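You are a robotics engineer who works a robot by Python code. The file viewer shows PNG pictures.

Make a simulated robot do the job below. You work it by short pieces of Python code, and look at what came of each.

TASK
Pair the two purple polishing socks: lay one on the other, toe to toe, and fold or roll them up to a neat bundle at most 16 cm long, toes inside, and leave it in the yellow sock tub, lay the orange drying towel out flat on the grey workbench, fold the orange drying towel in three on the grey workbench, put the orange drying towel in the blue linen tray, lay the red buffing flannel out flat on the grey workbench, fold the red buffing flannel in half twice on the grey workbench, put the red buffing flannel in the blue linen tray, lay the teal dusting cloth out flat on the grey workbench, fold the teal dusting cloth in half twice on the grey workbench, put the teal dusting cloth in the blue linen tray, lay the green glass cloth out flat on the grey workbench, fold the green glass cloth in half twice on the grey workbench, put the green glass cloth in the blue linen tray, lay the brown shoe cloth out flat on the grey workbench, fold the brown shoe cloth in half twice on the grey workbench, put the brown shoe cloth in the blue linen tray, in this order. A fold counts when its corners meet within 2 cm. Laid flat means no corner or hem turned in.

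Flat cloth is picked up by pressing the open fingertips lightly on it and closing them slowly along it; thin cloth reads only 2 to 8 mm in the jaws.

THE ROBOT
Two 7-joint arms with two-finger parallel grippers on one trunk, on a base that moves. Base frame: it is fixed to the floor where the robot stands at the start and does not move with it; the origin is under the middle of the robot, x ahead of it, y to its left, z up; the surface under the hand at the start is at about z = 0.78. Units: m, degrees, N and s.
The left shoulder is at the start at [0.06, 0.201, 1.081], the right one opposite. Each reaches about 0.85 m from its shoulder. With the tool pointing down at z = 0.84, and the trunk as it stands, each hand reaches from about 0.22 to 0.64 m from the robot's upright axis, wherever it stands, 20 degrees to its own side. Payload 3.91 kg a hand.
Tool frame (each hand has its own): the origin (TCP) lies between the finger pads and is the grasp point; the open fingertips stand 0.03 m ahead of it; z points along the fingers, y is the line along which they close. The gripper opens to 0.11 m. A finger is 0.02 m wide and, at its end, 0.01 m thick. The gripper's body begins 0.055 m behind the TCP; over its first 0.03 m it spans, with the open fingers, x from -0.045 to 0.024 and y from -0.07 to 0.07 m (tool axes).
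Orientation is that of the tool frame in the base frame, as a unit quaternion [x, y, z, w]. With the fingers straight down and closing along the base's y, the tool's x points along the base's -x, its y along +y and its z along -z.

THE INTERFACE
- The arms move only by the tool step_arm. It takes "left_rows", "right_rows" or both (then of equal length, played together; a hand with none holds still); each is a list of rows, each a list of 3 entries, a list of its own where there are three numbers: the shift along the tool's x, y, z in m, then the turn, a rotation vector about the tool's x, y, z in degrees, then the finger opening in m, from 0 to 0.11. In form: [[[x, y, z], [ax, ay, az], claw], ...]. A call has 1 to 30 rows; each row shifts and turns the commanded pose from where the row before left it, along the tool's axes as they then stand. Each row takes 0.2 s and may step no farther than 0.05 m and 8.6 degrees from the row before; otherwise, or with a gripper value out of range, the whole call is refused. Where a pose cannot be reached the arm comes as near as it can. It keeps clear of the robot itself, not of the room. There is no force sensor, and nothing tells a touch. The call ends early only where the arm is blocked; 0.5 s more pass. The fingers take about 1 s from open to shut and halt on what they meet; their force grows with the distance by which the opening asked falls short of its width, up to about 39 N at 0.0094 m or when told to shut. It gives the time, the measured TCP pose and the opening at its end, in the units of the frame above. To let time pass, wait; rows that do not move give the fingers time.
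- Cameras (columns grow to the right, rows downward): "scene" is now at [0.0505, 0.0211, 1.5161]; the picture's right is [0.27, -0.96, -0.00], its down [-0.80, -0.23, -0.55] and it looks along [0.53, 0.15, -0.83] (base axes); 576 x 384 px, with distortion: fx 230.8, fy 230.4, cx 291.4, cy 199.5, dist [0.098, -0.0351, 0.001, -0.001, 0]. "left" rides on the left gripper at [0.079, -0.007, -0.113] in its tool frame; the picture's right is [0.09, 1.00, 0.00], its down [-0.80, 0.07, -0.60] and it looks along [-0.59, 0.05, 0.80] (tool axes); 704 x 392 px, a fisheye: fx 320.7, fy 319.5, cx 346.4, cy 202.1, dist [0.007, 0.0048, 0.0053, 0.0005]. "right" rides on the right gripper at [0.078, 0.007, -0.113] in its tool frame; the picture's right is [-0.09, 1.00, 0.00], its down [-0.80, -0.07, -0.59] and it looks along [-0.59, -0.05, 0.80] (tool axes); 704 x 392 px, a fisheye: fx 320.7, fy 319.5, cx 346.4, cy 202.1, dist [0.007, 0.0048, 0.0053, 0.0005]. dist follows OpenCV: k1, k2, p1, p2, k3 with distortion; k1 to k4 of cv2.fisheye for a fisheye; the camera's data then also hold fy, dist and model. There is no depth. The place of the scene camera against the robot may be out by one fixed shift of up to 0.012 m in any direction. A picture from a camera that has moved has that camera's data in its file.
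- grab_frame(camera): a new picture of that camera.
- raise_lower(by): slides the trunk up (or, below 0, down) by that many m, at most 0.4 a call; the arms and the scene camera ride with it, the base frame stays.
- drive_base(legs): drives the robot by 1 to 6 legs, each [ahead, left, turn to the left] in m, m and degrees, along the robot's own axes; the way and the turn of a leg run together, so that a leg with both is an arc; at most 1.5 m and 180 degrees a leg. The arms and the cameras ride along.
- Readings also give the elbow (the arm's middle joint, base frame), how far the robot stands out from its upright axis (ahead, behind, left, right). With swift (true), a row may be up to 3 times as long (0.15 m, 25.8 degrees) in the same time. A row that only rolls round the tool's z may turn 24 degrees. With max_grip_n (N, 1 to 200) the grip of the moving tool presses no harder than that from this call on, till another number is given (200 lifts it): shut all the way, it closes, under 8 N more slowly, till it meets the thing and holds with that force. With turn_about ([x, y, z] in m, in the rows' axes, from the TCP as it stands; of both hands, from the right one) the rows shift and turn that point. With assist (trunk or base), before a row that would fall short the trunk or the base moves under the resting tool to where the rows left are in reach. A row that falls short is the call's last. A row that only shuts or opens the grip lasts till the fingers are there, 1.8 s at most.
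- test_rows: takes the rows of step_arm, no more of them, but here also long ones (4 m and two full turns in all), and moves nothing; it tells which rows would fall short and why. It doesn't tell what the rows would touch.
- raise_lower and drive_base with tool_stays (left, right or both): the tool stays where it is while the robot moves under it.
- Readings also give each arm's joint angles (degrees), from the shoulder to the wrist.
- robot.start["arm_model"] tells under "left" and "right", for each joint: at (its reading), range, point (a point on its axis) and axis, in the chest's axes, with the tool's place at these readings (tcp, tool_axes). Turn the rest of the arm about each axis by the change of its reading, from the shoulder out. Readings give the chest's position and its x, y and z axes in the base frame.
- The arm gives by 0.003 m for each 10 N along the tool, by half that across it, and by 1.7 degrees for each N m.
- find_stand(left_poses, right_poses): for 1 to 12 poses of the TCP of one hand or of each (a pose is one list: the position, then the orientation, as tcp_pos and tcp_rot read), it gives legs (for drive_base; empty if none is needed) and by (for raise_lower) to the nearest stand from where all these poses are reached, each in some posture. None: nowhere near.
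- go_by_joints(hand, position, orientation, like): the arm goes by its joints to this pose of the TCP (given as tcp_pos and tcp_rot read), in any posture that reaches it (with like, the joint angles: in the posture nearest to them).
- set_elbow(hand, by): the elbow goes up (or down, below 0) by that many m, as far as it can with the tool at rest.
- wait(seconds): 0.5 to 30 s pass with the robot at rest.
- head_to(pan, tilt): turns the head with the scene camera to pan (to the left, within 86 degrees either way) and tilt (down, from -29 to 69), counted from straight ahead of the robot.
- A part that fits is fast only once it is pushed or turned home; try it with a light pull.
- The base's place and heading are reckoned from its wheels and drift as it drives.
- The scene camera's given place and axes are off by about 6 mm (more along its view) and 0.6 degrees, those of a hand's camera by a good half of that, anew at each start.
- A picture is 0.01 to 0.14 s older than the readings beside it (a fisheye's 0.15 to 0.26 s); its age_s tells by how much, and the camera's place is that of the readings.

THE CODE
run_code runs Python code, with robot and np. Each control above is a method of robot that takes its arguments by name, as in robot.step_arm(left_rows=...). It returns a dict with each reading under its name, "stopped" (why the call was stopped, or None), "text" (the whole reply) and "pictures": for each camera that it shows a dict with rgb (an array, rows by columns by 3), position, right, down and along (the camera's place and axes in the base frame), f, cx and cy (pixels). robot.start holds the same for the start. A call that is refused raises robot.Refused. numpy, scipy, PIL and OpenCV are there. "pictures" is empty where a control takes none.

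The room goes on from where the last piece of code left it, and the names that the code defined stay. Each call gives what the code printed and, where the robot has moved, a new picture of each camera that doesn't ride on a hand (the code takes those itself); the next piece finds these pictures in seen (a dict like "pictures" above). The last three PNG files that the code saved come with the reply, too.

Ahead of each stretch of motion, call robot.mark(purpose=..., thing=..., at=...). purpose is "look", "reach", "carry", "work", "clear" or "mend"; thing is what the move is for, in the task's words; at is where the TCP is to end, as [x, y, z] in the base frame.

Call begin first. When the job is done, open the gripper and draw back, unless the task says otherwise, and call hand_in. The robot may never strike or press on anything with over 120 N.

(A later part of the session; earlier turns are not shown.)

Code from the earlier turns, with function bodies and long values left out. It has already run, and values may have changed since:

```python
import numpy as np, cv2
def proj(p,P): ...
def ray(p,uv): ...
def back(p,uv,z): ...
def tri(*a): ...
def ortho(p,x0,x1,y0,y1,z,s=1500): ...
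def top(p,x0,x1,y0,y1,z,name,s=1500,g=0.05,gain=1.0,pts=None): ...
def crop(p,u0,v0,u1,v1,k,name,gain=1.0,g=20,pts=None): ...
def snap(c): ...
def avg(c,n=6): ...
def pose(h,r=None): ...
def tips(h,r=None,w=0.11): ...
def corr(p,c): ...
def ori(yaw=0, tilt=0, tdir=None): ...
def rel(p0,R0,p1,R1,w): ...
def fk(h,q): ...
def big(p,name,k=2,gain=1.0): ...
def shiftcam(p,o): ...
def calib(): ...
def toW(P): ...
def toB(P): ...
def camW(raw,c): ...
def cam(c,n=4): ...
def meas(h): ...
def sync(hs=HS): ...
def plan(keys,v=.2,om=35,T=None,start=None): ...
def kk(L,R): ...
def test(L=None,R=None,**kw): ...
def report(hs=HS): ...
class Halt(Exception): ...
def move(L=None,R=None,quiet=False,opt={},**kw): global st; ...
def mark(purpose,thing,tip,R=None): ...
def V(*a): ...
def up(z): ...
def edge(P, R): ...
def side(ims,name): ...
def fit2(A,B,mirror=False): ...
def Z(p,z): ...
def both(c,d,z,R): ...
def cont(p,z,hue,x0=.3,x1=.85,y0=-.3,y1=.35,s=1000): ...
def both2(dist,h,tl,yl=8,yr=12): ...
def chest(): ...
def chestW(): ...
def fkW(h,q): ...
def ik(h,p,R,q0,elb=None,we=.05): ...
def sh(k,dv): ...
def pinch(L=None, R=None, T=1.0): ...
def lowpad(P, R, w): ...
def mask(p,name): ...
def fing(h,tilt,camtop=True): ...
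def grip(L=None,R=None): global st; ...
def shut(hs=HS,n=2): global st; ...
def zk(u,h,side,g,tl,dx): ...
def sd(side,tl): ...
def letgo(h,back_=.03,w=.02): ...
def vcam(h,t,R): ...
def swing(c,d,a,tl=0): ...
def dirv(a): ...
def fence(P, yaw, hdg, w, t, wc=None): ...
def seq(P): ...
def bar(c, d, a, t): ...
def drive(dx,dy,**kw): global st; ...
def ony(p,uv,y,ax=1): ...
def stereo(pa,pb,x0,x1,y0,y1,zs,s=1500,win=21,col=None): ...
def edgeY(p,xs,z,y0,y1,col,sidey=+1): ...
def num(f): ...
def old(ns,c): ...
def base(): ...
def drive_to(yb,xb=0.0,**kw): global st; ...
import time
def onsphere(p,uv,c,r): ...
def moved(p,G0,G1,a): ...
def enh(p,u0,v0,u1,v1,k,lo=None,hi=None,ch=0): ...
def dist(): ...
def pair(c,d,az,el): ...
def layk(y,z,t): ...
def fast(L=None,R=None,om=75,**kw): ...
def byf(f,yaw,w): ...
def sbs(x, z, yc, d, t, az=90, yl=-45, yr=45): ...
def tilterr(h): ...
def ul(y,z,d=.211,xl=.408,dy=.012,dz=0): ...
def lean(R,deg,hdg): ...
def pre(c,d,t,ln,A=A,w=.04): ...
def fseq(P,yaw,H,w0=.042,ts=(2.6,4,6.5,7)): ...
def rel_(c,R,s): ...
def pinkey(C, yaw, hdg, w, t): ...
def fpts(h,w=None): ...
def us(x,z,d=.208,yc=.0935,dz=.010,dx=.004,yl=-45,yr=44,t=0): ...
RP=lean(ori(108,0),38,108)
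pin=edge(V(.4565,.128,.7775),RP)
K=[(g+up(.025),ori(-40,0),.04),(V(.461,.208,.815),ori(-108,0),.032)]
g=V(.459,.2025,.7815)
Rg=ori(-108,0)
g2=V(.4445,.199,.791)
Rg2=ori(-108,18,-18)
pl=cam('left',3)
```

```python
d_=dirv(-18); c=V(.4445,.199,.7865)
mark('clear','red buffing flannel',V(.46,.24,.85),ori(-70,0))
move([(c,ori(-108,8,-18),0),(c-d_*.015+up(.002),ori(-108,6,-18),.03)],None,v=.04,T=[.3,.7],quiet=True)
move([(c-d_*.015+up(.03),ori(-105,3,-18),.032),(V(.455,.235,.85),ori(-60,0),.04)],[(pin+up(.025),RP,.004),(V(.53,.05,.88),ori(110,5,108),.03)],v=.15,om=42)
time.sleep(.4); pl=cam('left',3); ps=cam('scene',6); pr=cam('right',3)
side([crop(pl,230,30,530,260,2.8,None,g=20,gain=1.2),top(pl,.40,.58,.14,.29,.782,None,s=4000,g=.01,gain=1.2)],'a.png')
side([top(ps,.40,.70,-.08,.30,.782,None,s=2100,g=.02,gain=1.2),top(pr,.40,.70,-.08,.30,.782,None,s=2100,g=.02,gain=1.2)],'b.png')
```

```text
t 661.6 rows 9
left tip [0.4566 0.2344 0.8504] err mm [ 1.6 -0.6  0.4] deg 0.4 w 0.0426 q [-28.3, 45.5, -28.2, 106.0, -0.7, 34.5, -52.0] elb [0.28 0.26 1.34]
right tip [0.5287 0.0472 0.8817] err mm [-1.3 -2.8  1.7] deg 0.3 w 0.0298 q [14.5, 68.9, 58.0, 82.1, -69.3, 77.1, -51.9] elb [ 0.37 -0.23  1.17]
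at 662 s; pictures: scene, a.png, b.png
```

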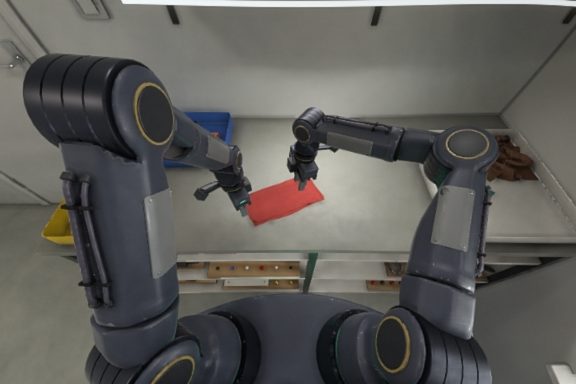

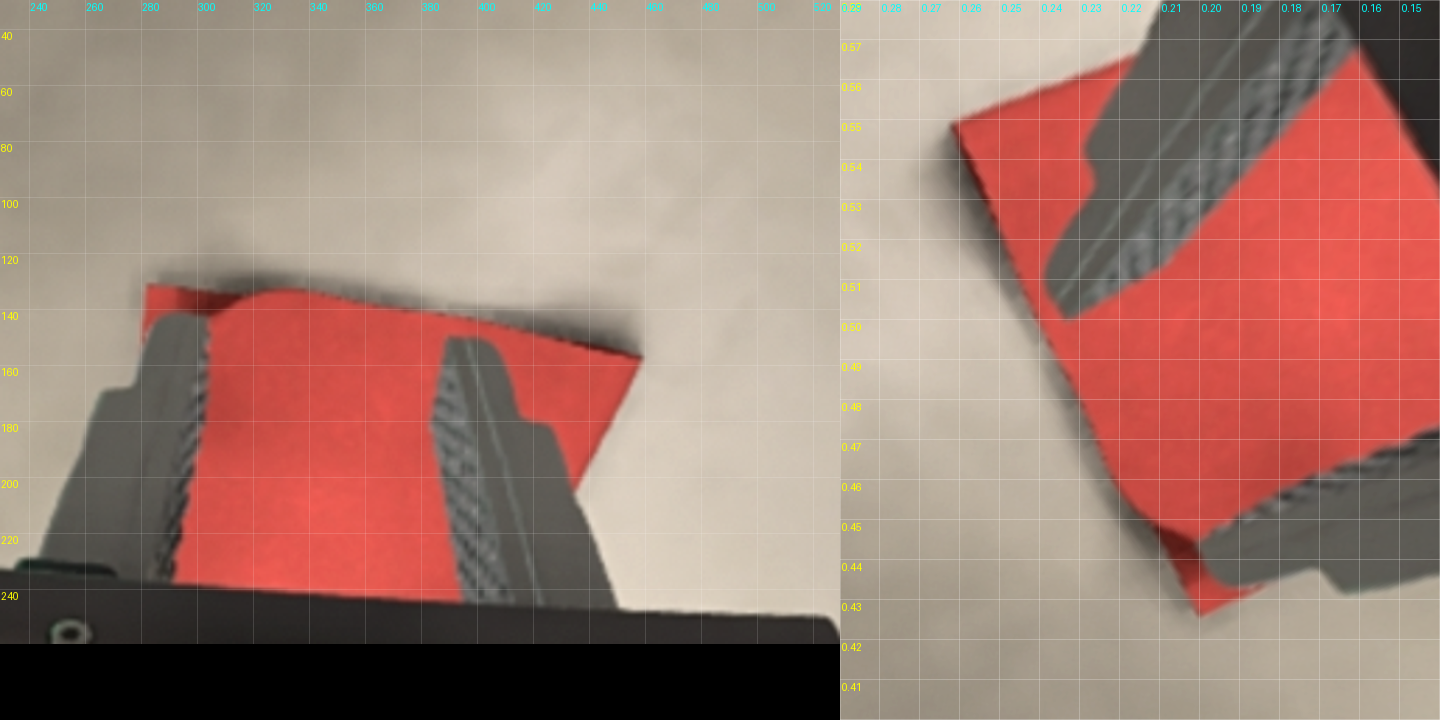

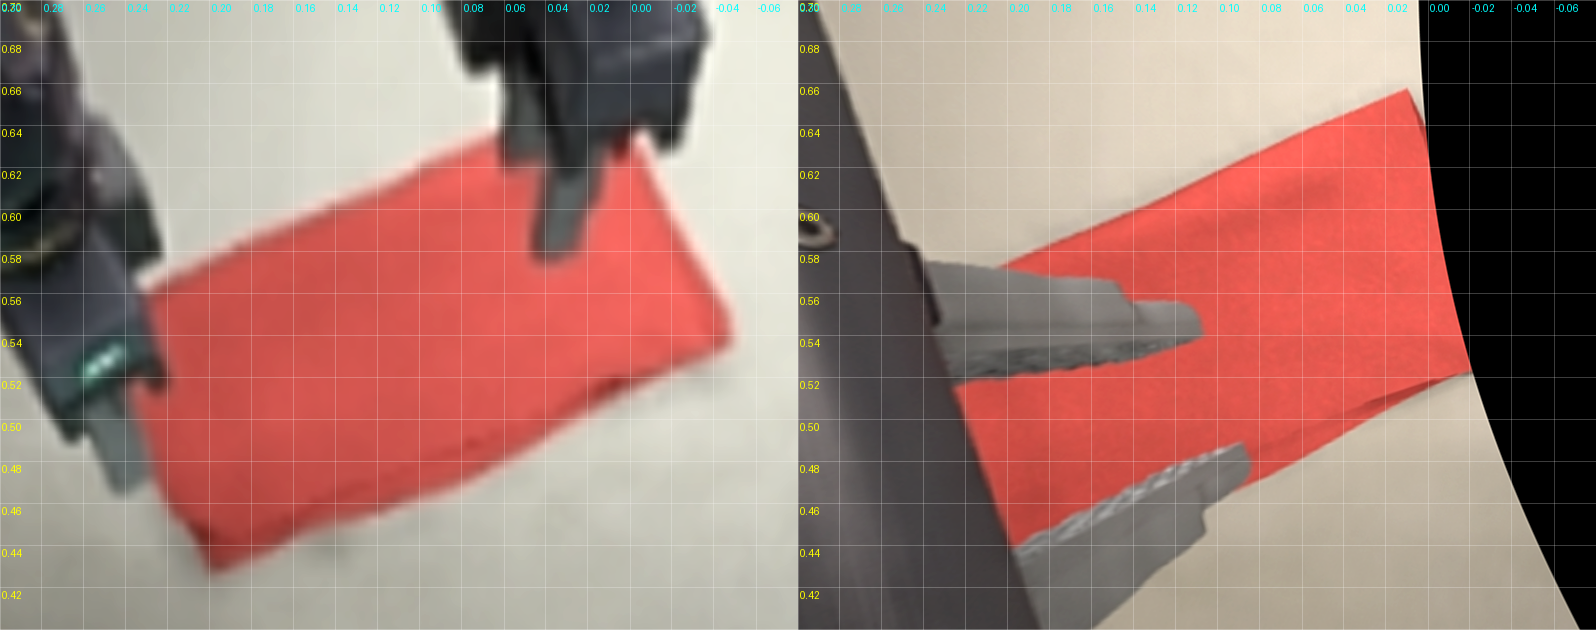

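```python
H=-63.3; PR=V(.4680,.1855,.7790); PL=V(.5480,.2270,.7792); yL=-153.3; yR=26.7
SL=fseq(PL,yL,H,.042,(1.8,2.5,3.5,4)); SR=fseq(PR,yR,H,.042,(2.2,3.2,4.5,5))
KL=[(V(.50,.27,.87),ori(-105,0),.042),(SL[0][0]+V(.01,.005,.05),ori(-148,0),.042),(SL[0][0]+up(.014),SL[0][1],.042),SL[0]]
KR=[(V(.47,.10,.88),ori(68,0),.042),(SR[0][0]+V(-.01,-.02,.05),ori(30,0),.042),(SR[0][0]+up(.014),SR[0][1],.042),SR[0]]
R1=V(.535,-.048,0)+dirv(25.4)*.029+dirv(115.4)*.032; L1=V(.535,-.048,0)+dirv(25.4)*.124+dirv(115.4)*.032
prof=[(.04,.802,-3),(.17,.828,-2),(.35,.860,0),(.53,.872,2),(.73,.857,4),(.90,.825,6),(.99,.802,8)]
FL=[(Z(PL,0)+(L1-Z(PL,0))*f+up(z),ori(yL,t,116),0) for f,z,t in prof]; FR=[(Z(PR,0)+(R1-Z(PR,0))*f+up(z),ori(yR,t,116),0) for f,z,t in prof]
print(R1,L1); test(KL+SL[1:]+FL,KR+SR[1:]+FR,om=70,lim=24,v=.2)
```

```text
[ 0.5475 -0.0067  0.    ] [0.6333 0.0341 0.    ]
test 21 every row is in reach
at 662 s; pictures: scene
```

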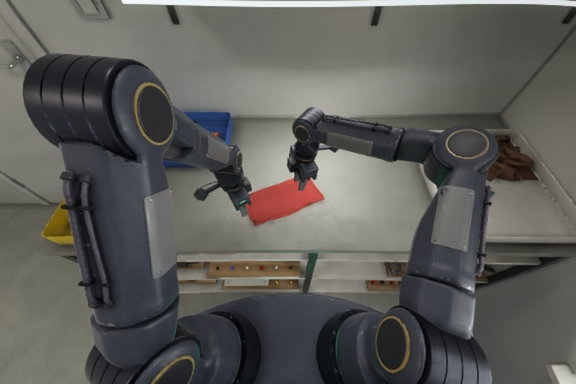

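```python
mark('reach','red buffing flannel',SL[0][0],SL[0][1])
move(KL,KR,om=70,lim=24,opt={'swift':True},v=[.18,.18,.1,.04])
time.sleep(.3); a0=cam('left',1); b0=cam('right',1); print(fpts('left'),fpts('right'),sep='\n')
side([crop(a0,250,60,450,250,4,None,g=0,gain=1.2),crop(b0,250,60,450,250,4,None,g=0,gain=1.2)],'a.png')
```

```text
t 664.7 rows 12
left tip [0.5397 0.2479 0.7806] err mm [1.2 2.2 2.1] deg 0.5 w 0.0413 q [-3.8, 57.7, -4.4, 86.1, -24.5, 38.4, -132.1] elb [0.35 0.33 1.26]
right tip [0.4568 0.2042 0.7802] err mm [-1.8 -0.1  2. ] deg 0.3 w 0.0414 q [-13.1, 81.8, 39.6, 76.3, -70.8, 65.9, 52.1] elb [ 0.39 -0.07  1.15]
([(array([0.5303, 0.2663, 0.78  ]), array([0.5271, 0.2725, 0.7798])), (array([0.5492, 0.2296, 0.7812]), array([0.5523, 0.2234, 0.7814]))], 0.0)
([(array([0.466 , 0.1857, 0.781 ]), array([0.4691, 0.1794, 0.7812])), (array([0.4476, 0.2227, 0.7795]), array([0.4445, 0.229 , 0.7792]))], -0.0)
at 665 s; pictures: scene, a.png
```

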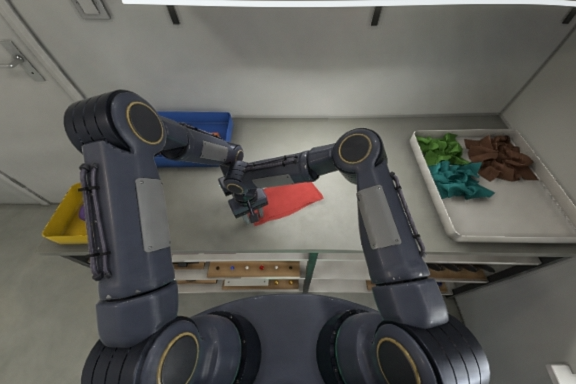

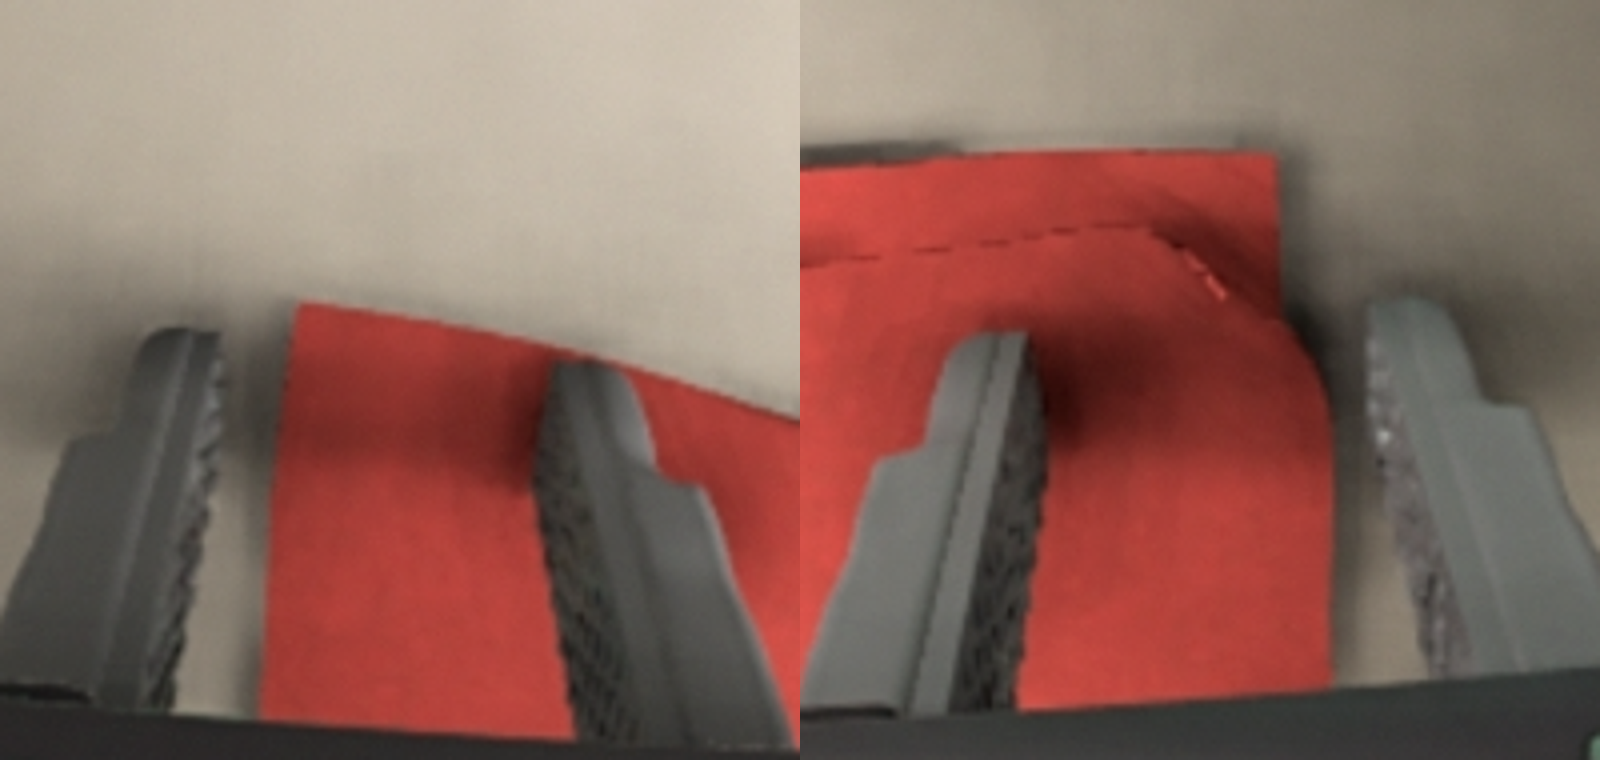

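```python
move([fence(PL,yL,H,.03,2.2),fence(PL,yL,H,.018,3)],[fence(PR,yR,H,.03,2.8),fence(PR,yR,H,.018,3.8)],T=[.6,.6])
time.sleep(.3); a0=cam('left',1); b0=cam('right',1); print(fpts('left'),fpts('right'),sep='\n')
side([crop(a0,250,60,450,250,4,None,g=0,gain=1.2),crop(b0,250,60,450,250,4,None,g=0,gain=1.2)],'a.png')
```

```text
t 666.8 rows 8
left tip [0.5468 0.2364 0.7814] err mm [2.9 1.3 2.7] deg 0.3 w 0.0182 q [-3.8, 58.4, -3.3, 84.9, -24.0, 38.5, -132.1] elb [0.35 0.33 1.25]
right tip [0.4635 0.1949 0.7807] err mm [-0.5  1.4  2.3] deg 0.6 w 0.0186 q [-13.0, 81.1, 38.6, 76.8, -71.3, 66.1, 52.1] elb [ 0.39 -0.07  1.16]
([(array([0.5427, 0.2445, 0.781 ]), array([0.5395, 0.2507, 0.7806])), (array([0.551 , 0.2283, 0.7819]), array([0.5541, 0.222 , 0.7822]))], -0.0)
([(array([0.4676, 0.1866, 0.7812]), array([0.4707, 0.1803, 0.7817])), (array([0.4594, 0.2032, 0.7801]), array([0.4563, 0.2095, 0.7797]))], -0.0001)
at 667 s; pictures: scene, a.png
```

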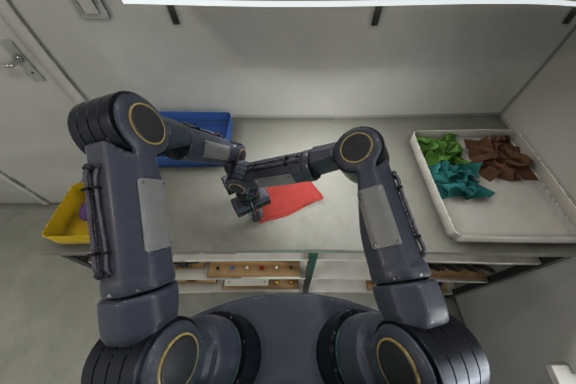

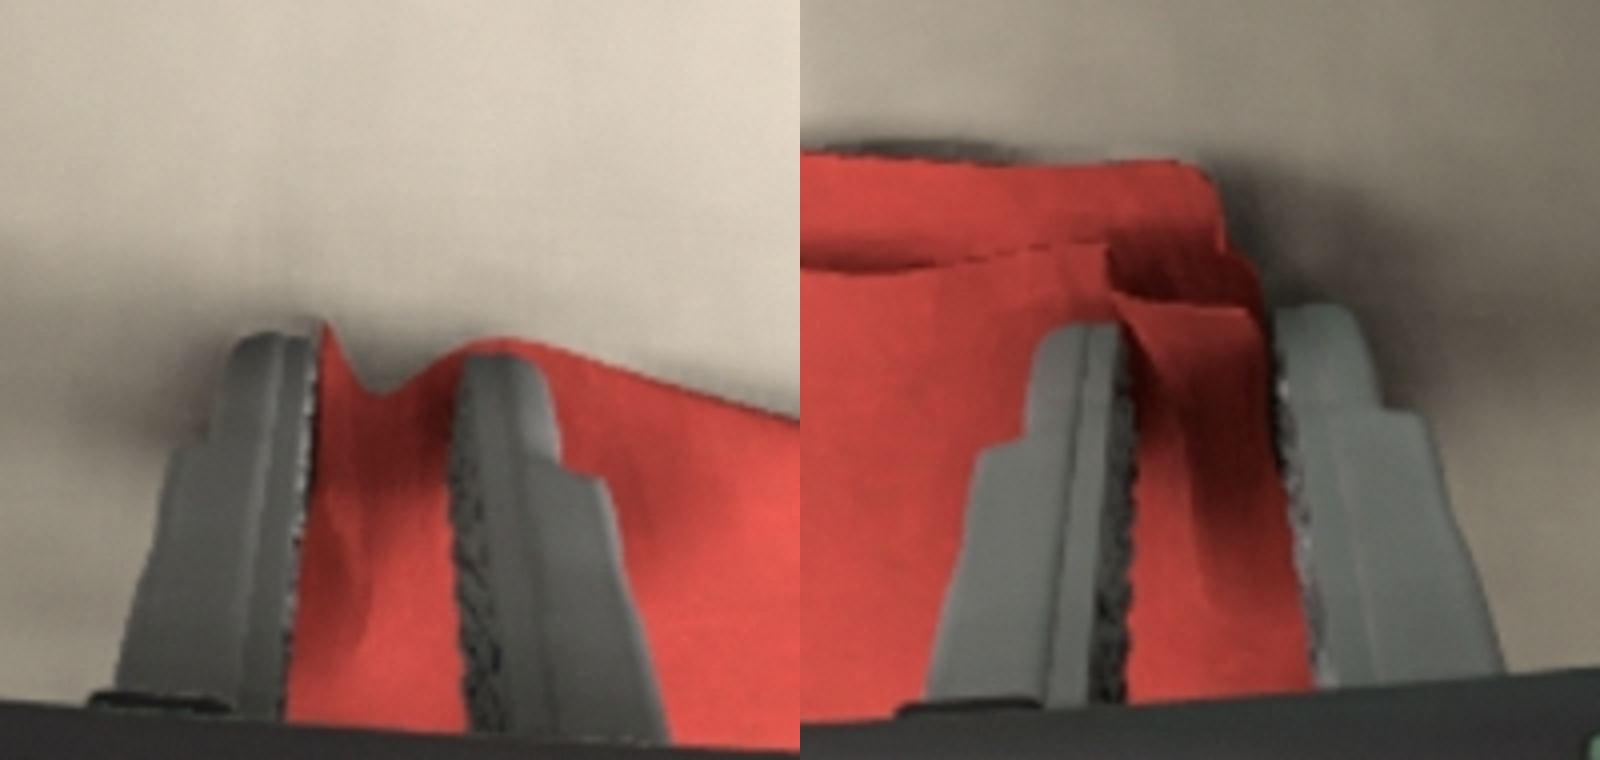

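```python
move([fence(PL,yL,H,.009,3.5),fence(PL,yL,H,.003,4,0)],[fence(PR,yR,H,.009,4.5),fence(PR,yR,H,.003,5,0)],T=[.4,.5])
time.sleep(.4); a0=cam('left',1); b0=cam('right',1)
side([crop(a0,250,60,450,250,4,None,g=0,gain=1.2),crop(b0,250,60,450,250,4,None,g=0,gain=1.2)],'a.png')
```

```text
t 668.5 rows 6
left tip [0.5494 0.2301 0.7806] err mm [2.1 1.8 1.5] deg 0.5 w 0.0019 q [-3.5, 58.7, -2.4, 84.3, -23.6, 38.5, -132.4] elb [0.35 0.33 1.25]
right tip [0.4662 0.1872 0.7825] err mm [-1.1  0.4  3.6] deg 0.4 w 0.0023 q [-13.1, 80.6, 37.8, 76.9, -71.4, 66.7, 52.0] elb [ 0.39 -0.07  1.16]
at 669 s; pictures: scene, a.png
```

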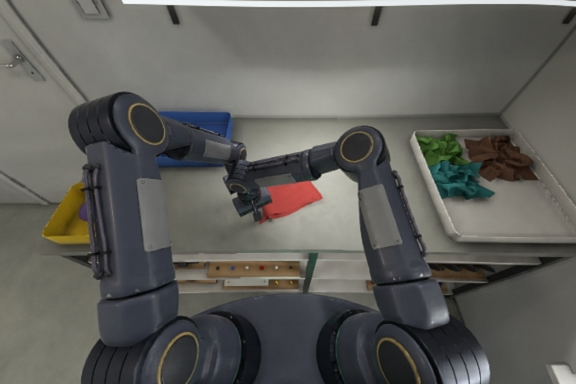

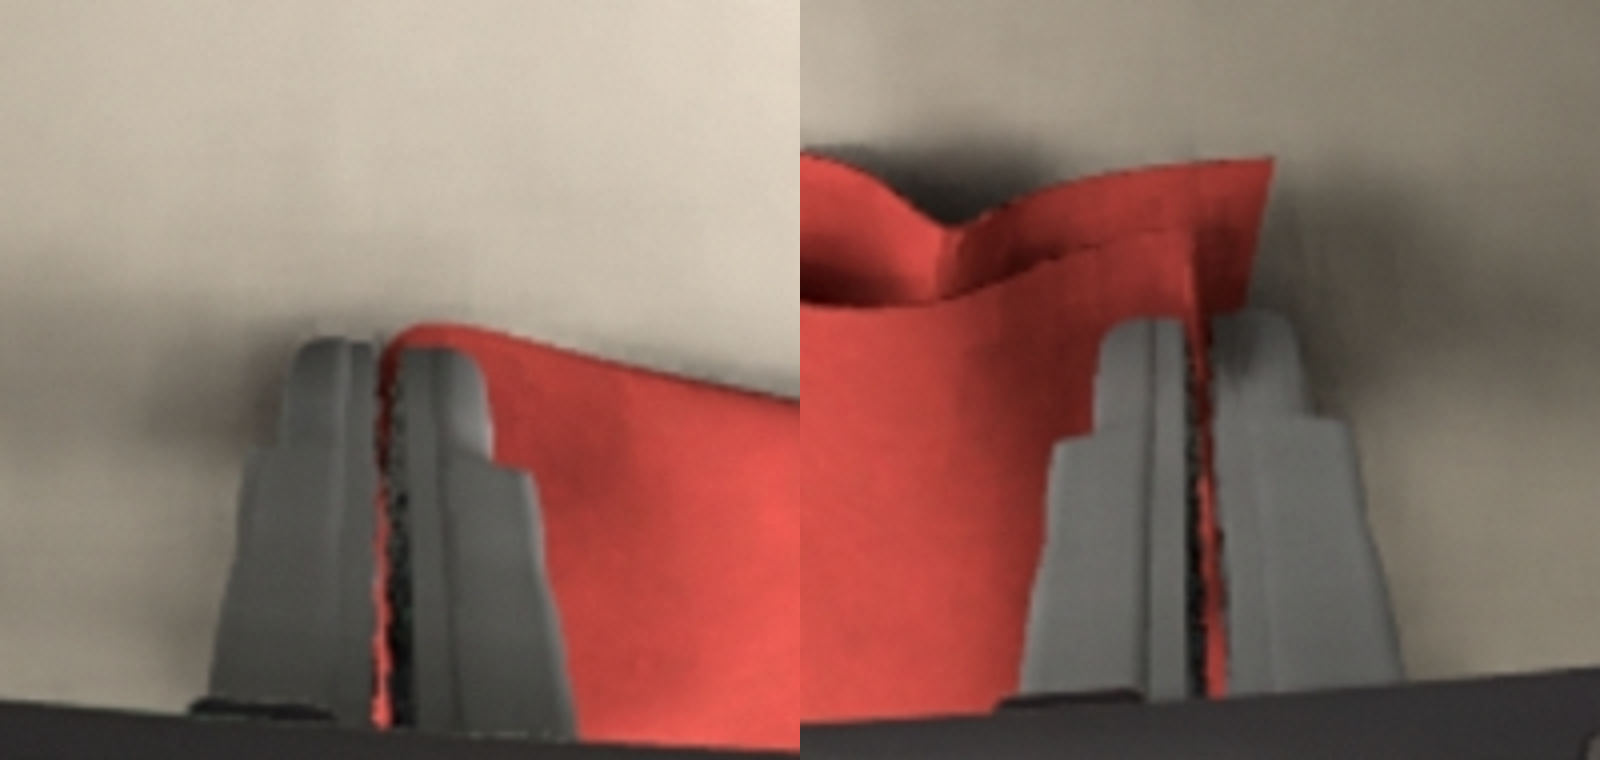

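```python
mark('mend','red buffing flannel',SR[0][0],SR[0][1])
P2=PR+up(.0025)
move(None,[fence(P2,yR,H,.010,9),fence(P2,yR,H,.024,6),fence(PR+up(.008),yR,H,.034,3),fence(PR+up(.012),yR,H,.052,2)],T=[.4,.5,.3,.4])
time.sleep(.4); b0=cam('right',2)
side([crop(b0,230,40,470,250,3.6,None,g=0,gain=1.2),top(b0,.40,.53,.12,.26,.781,None,s=5500,g=.01,gain=1.2)],'a.png')
```

```text
t 671.4 rows 10
right tip [0.4547 0.2079 0.7906] err mm [-1.6 -0.8  0.5] deg 0.5 w 0.0518 q [-13.2, 81.4, 40.5, 76.6, -70.9, 66.5, 52.4] elb [ 0.39 -0.06  1.16]
at 671 s; pictures: scene, a.png
```

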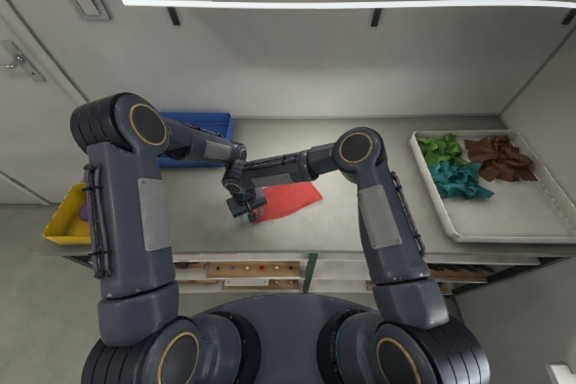

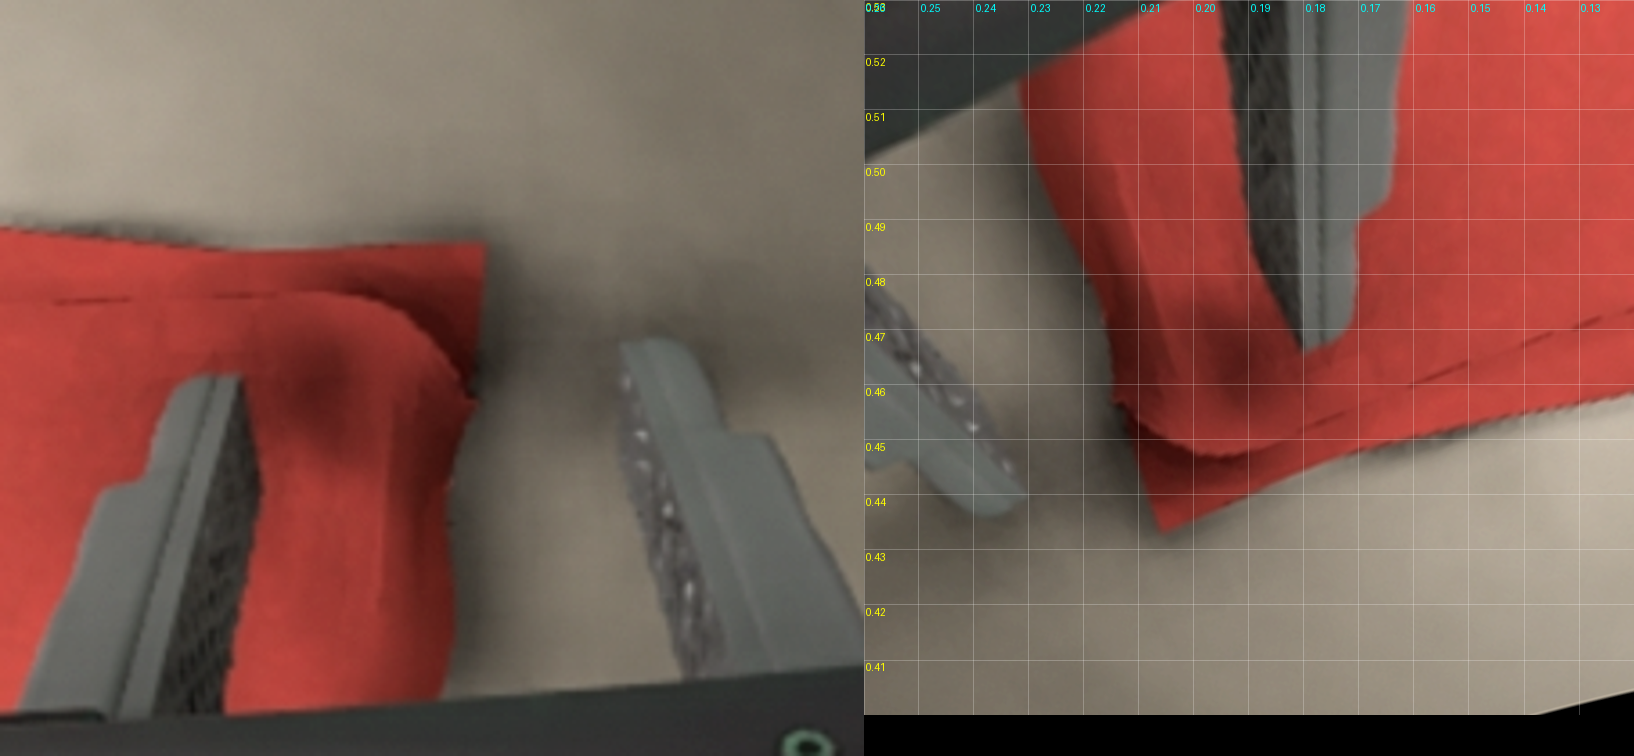

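```python
def ftilt(w,dz): return float(np.degrees(np.arcsin(dz/(w+.007))))
def fk_(P,yaw,H,w,dz,wc=None): return fence(P,yaw,H,w,ftilt(w,dz),wc)
PR=V(.4715,.182,.7757)
move(None,[fk_(PR+up(.008),yR,H,.048,.002),fk_(PR,yR,H,.048,.002)],v=.04,quiet=True); print(fpts('right'))
move(None,[fk_(PR,yR,H,.033,.002),fk_(PR,yR,H,.02,.002)],T=[.7,.7])
time.sleep(.3); b0=cam('right',1); print(fpts('right'))
crop(b0,200,40,470,250,4,'a.png',g=0,gain=1.3)
```

```text
([(array([0.4717, 0.1808, 0.7824]), array([0.4748, 0.1745, 0.7826])), (array([0.4497, 0.2245, 0.7808]), array([0.4466, 0.2307, 0.7806]))], -0.0001)
t 674.6 rows 9
right tip [0.465  0.1948 0.7816] err mm [-2.1  3.9  6.6] deg 1.0 w 0.0213 q [-12.6, 81.7, 38.8, 75.9, -71.2, 66.2, 51.1] elb [ 0.39 -0.07  1.16]
([(array([0.4697, 0.1853, 0.7822]), array([0.4729, 0.1791, 0.7826])), (array([0.4602, 0.2043, 0.7809]), array([0.457 , 0.2106, 0.7805]))], -0.0)
at 675 s; pictures: scene, a.png
```

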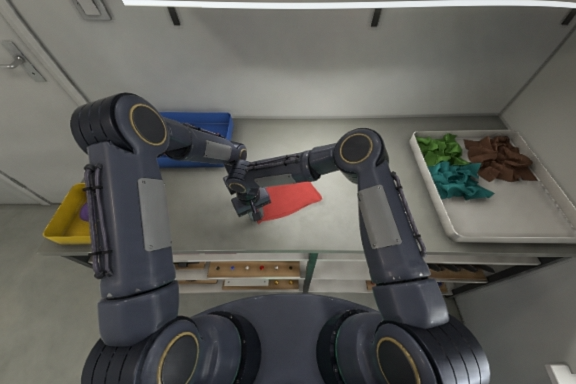

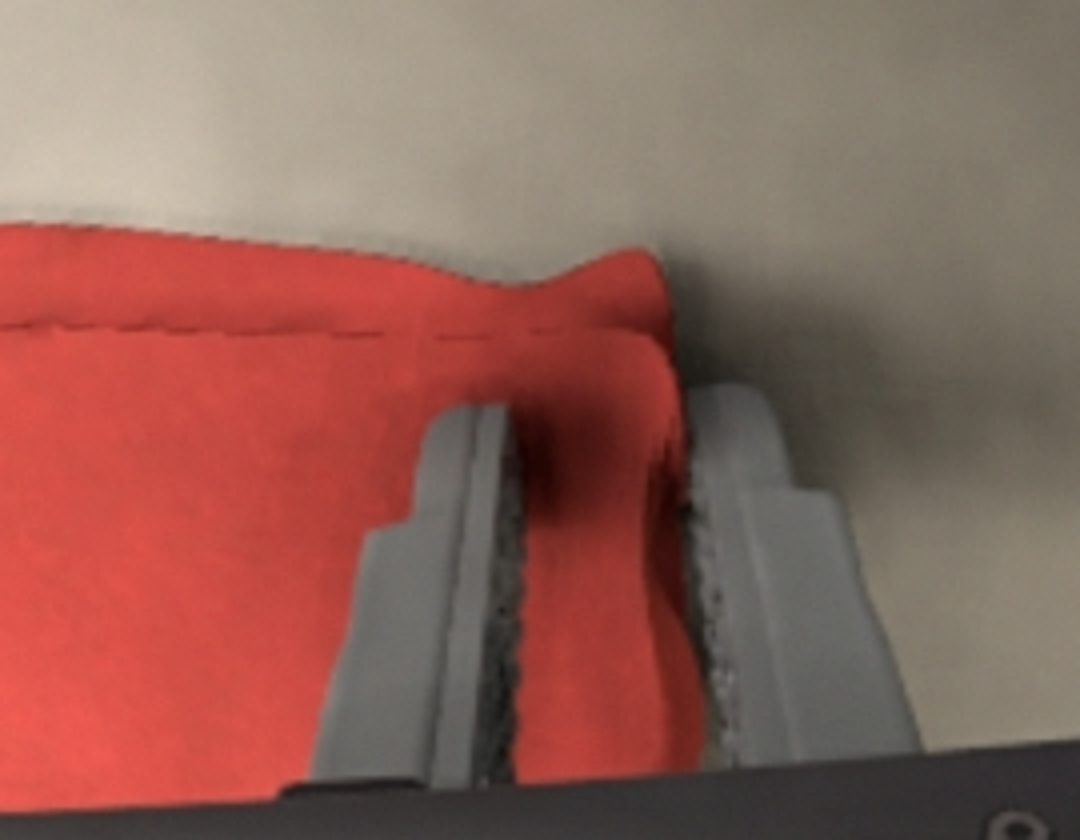

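```python
move(None,[fk_(PR,yR,H,.011,.002),fk_(PR,yR,H,.004,.002,0)],T=[.5,.6])
time.sleep(.4); b0=cam('right',1); print(fpts('right'))
crop(b0,200,40,470,250,4,'a.png',g=0,gain=1.3)
```

```text
t 676.3 rows 7
right tip [0.4689 0.188  0.7819] err mm [-1.7  4.3  6.6] deg 1.3 w 0.0025 q [-16.1, 81.6, 36.0, 75.1, -72.7, 69.0, 53.5] elb [ 0.38 -0.05  1.16]
([(array([0.4695, 0.1869, 0.7821]), array([0.4726, 0.1808, 0.7832])), (array([0.4684, 0.1891, 0.7817]), array([0.4653, 0.1953, 0.7806]))], -0.0001)
at 676 s; pictures: scene, a.png
```

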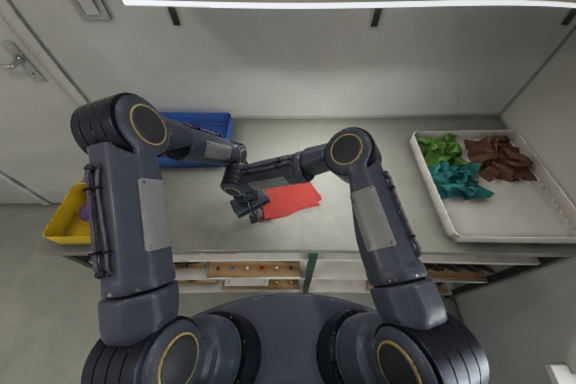

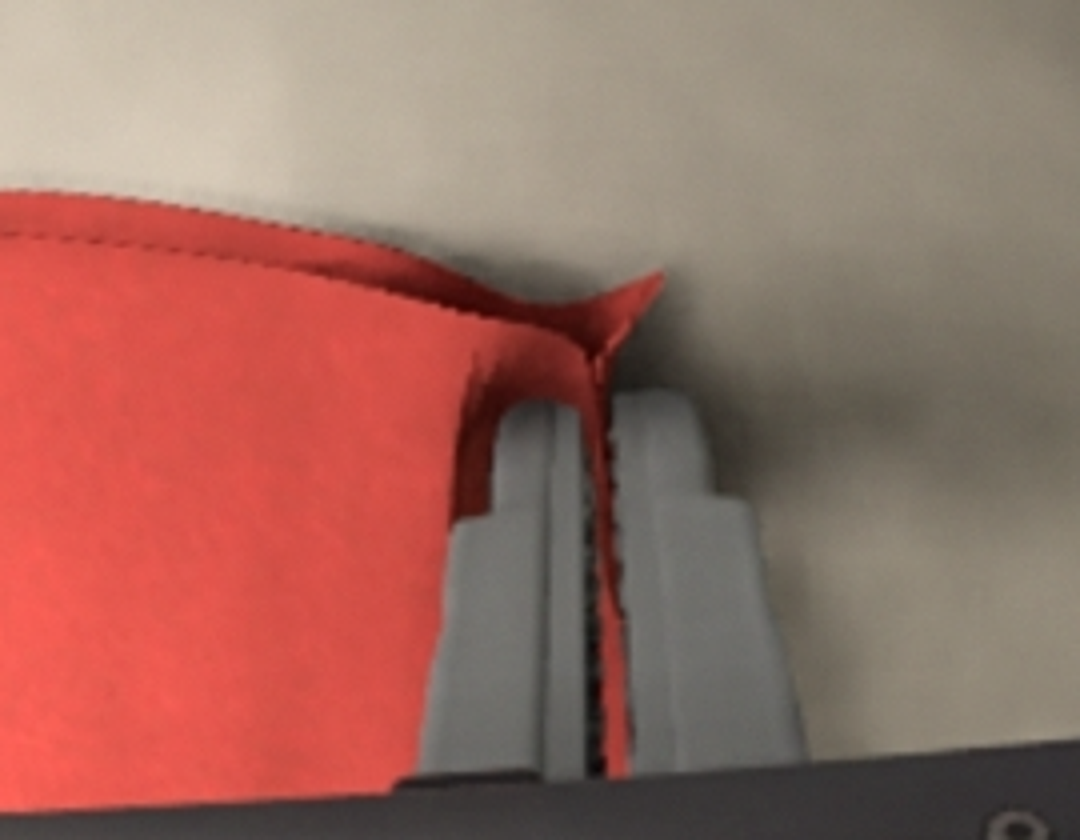

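```python
L0=V(.5475,.229,0); R0=V(.470,.186,0)
R1=V(.535,-.048,0)+dirv(25.4)*.031+dirv(115.4)*.022; L1=V(.535,-.048,0)+dirv(25.4)*.120+dirv(115.4)*.028
prof=[(.03,.802,-4),(.15,.830,-2),(.35,.864,0),(.53,.876,2),(.73,.860,4),(.90,.827,6),(.985,.802,8)]
FL=[(L0+(L1-L0)*f+up(z),ori(yL,t,116),0) for f,z,t in prof]; FR=[(R0+(R1-R0)*f+up(z),ori(yR,t,116),0) for f,z,t in prof]
mark('work','red buffing flannel',FR[-1][0],FR[-1][1])
move(FL[:2],FR[:2],v=.08)
time.sleep(.3); a0=cam('left',1); b0=cam('right',1)
side([crop(a0,200,30,500,250,2.7,None,g=0,gain=1.2),crop(b0,200,30,500,250,2.7,None,g=0,gain=1.2)],'a.png')
```

```text
t 678.0 rows 6
left tip [0.5632 0.1993 0.831 ] err mm [3.1 0.4 1. ] deg 0.4 w 0.002 q [-9.0, 56.3, -1.6, 79.8, -22.9, 48.1, -129.2] elb [0.35 0.31 1.27]
right tip [0.4821 0.1539 0.8324] err mm [-0.5 -2.   2.4] deg 0.5 w 0.0025 q [-7.2, 72.8, 41.4, 81.0, -67.3, 68.5, 46.3] elb [ 0.38 -0.11  1.19]
at 678 s; pictures: scene, a.png
```

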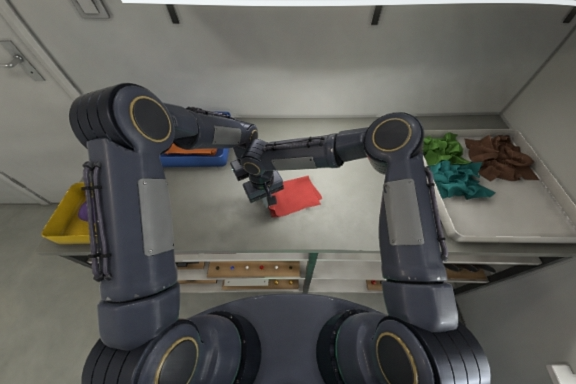

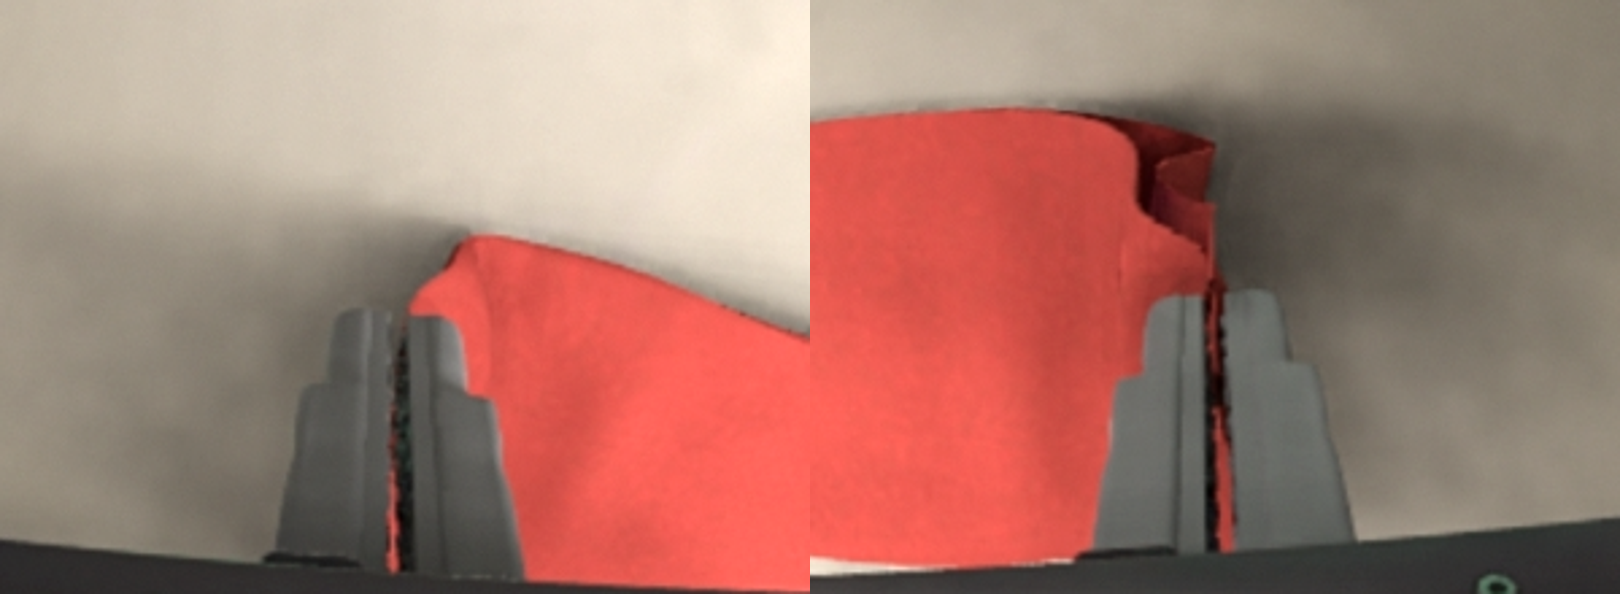

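```python
prof=[(.35,.866,0),(.52,.881,2),(.73,.864,4),(.90,.829,6),(.975,.803,8)]
FL=[(L0+(L1-L0)*f+up(z),ori(yL,t,116),0) for f,z,t in prof]; FR=[(R0+(R1-R0)*f+up(z),ori(yR,t,116),0) for f,z,t in prof]
move(FL,FR,v=.1)
time.sleep(.4)
ps=cam('scene'); pl=cam('left',2); pr=cam('right',2)
side([crop(pl,150,0,560,280,2,None,g=0),crop(pr,150,0,560,280,2,None,g=0)],'a.png')
side([top(p,.45,.70,-.08,.17,.782,None,s=3000,g=.02) for p in(pl,pr)],'b.png')
```

```text
t 681.7 rows 13
left tip [0.6344 0.0349 0.8023] err mm [ 5.1  1.1 -0.7] deg 0.7 w 0.002 q [-23.2, 95.4, -1.2, 14.6, -22.3, 85.1, -124.2] elb [0.37 0.15 1.1 ]
right tip [ 0.5503 -0.0106  0.8048] err mm [-1.2 -0.8  1.8] deg 0.5 w 0.0025 q [19.4, 70.5, 45.9, 78.5, -64.0, 65.6, 18.1] elb [ 0.37 -0.26  1.15]
at 682 s; pictures: scene, a.png, b.png
```

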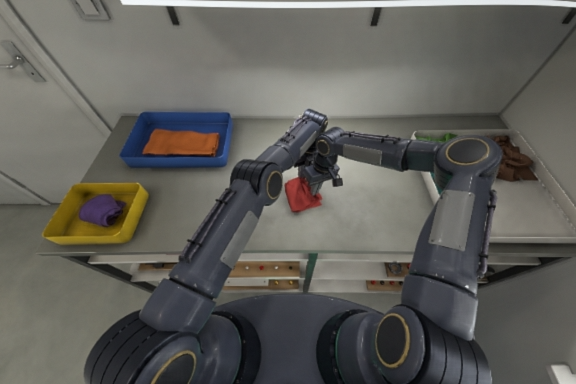

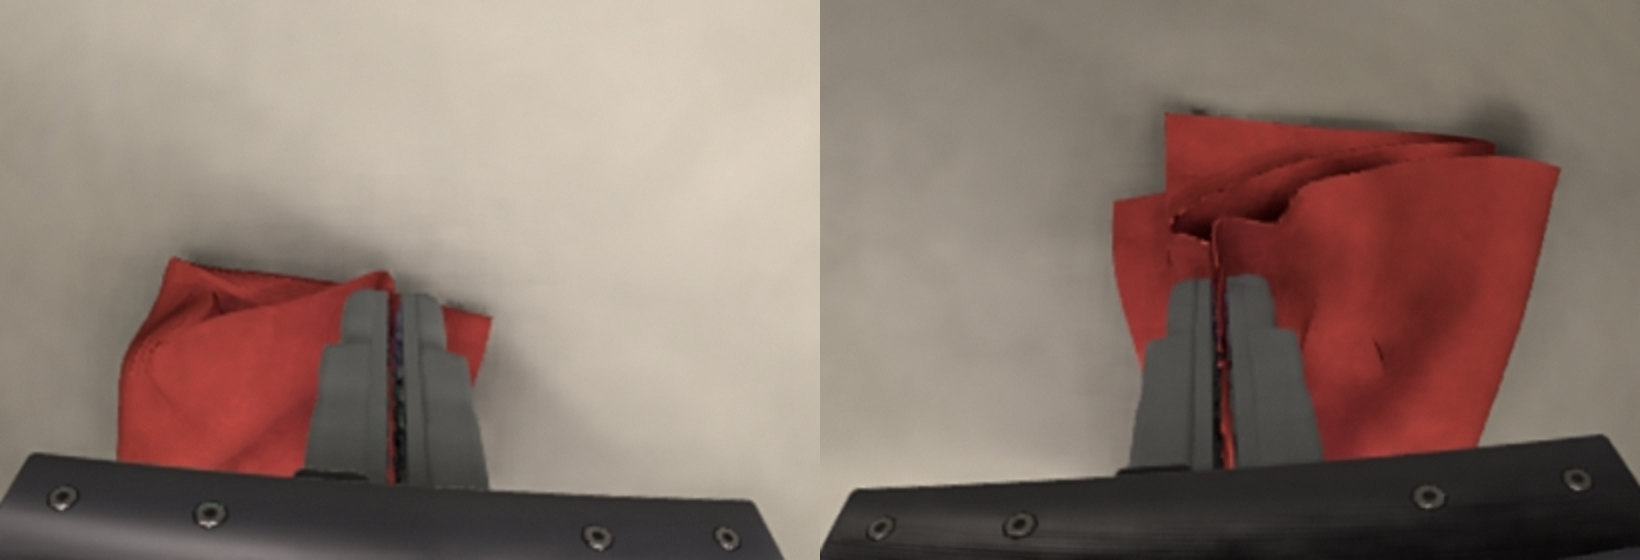

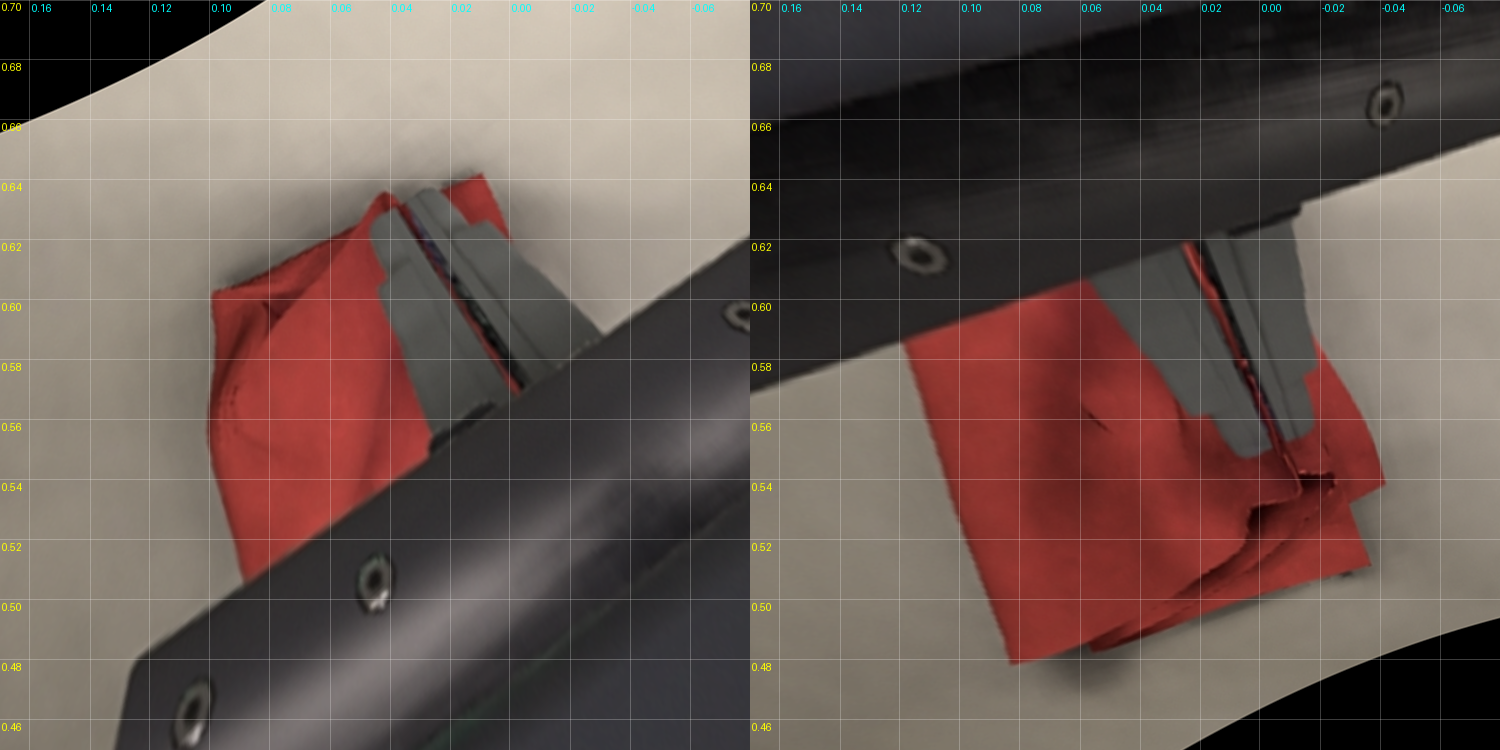

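```python
import inspect
report()
S=cam('scene',8); L_=cam('left',4); R_=cam('right',4)
top(S,0.40,0.75,-0.15,0.2,0.785,'a.png',s=2600,g=0.05)
big(L_,'b.png',2); big(R_,'c.png',2)
```

```text
left tip [0.6344 0.0349 0.8023] err mm [ 5.1  1.1 -0.7] deg 0.7 w 0.002 q [-23.2, 95.4, -1.2, 14.6, -22.3, 85.1, -124.2] elb [0.37 0.15 1.1 ]
right tip [ 0.5503 -0.0106  0.8048] err mm [-1.2 -0.8  1.8] deg 0.5 w 0.0025 q [19.4, 70.5, 45.9, 78.5, -64.0, 65.6, 18.1] elb [ 0.37 -0.26  1.15]
at 682 s; pictures: a.png, b.png, c.png
```

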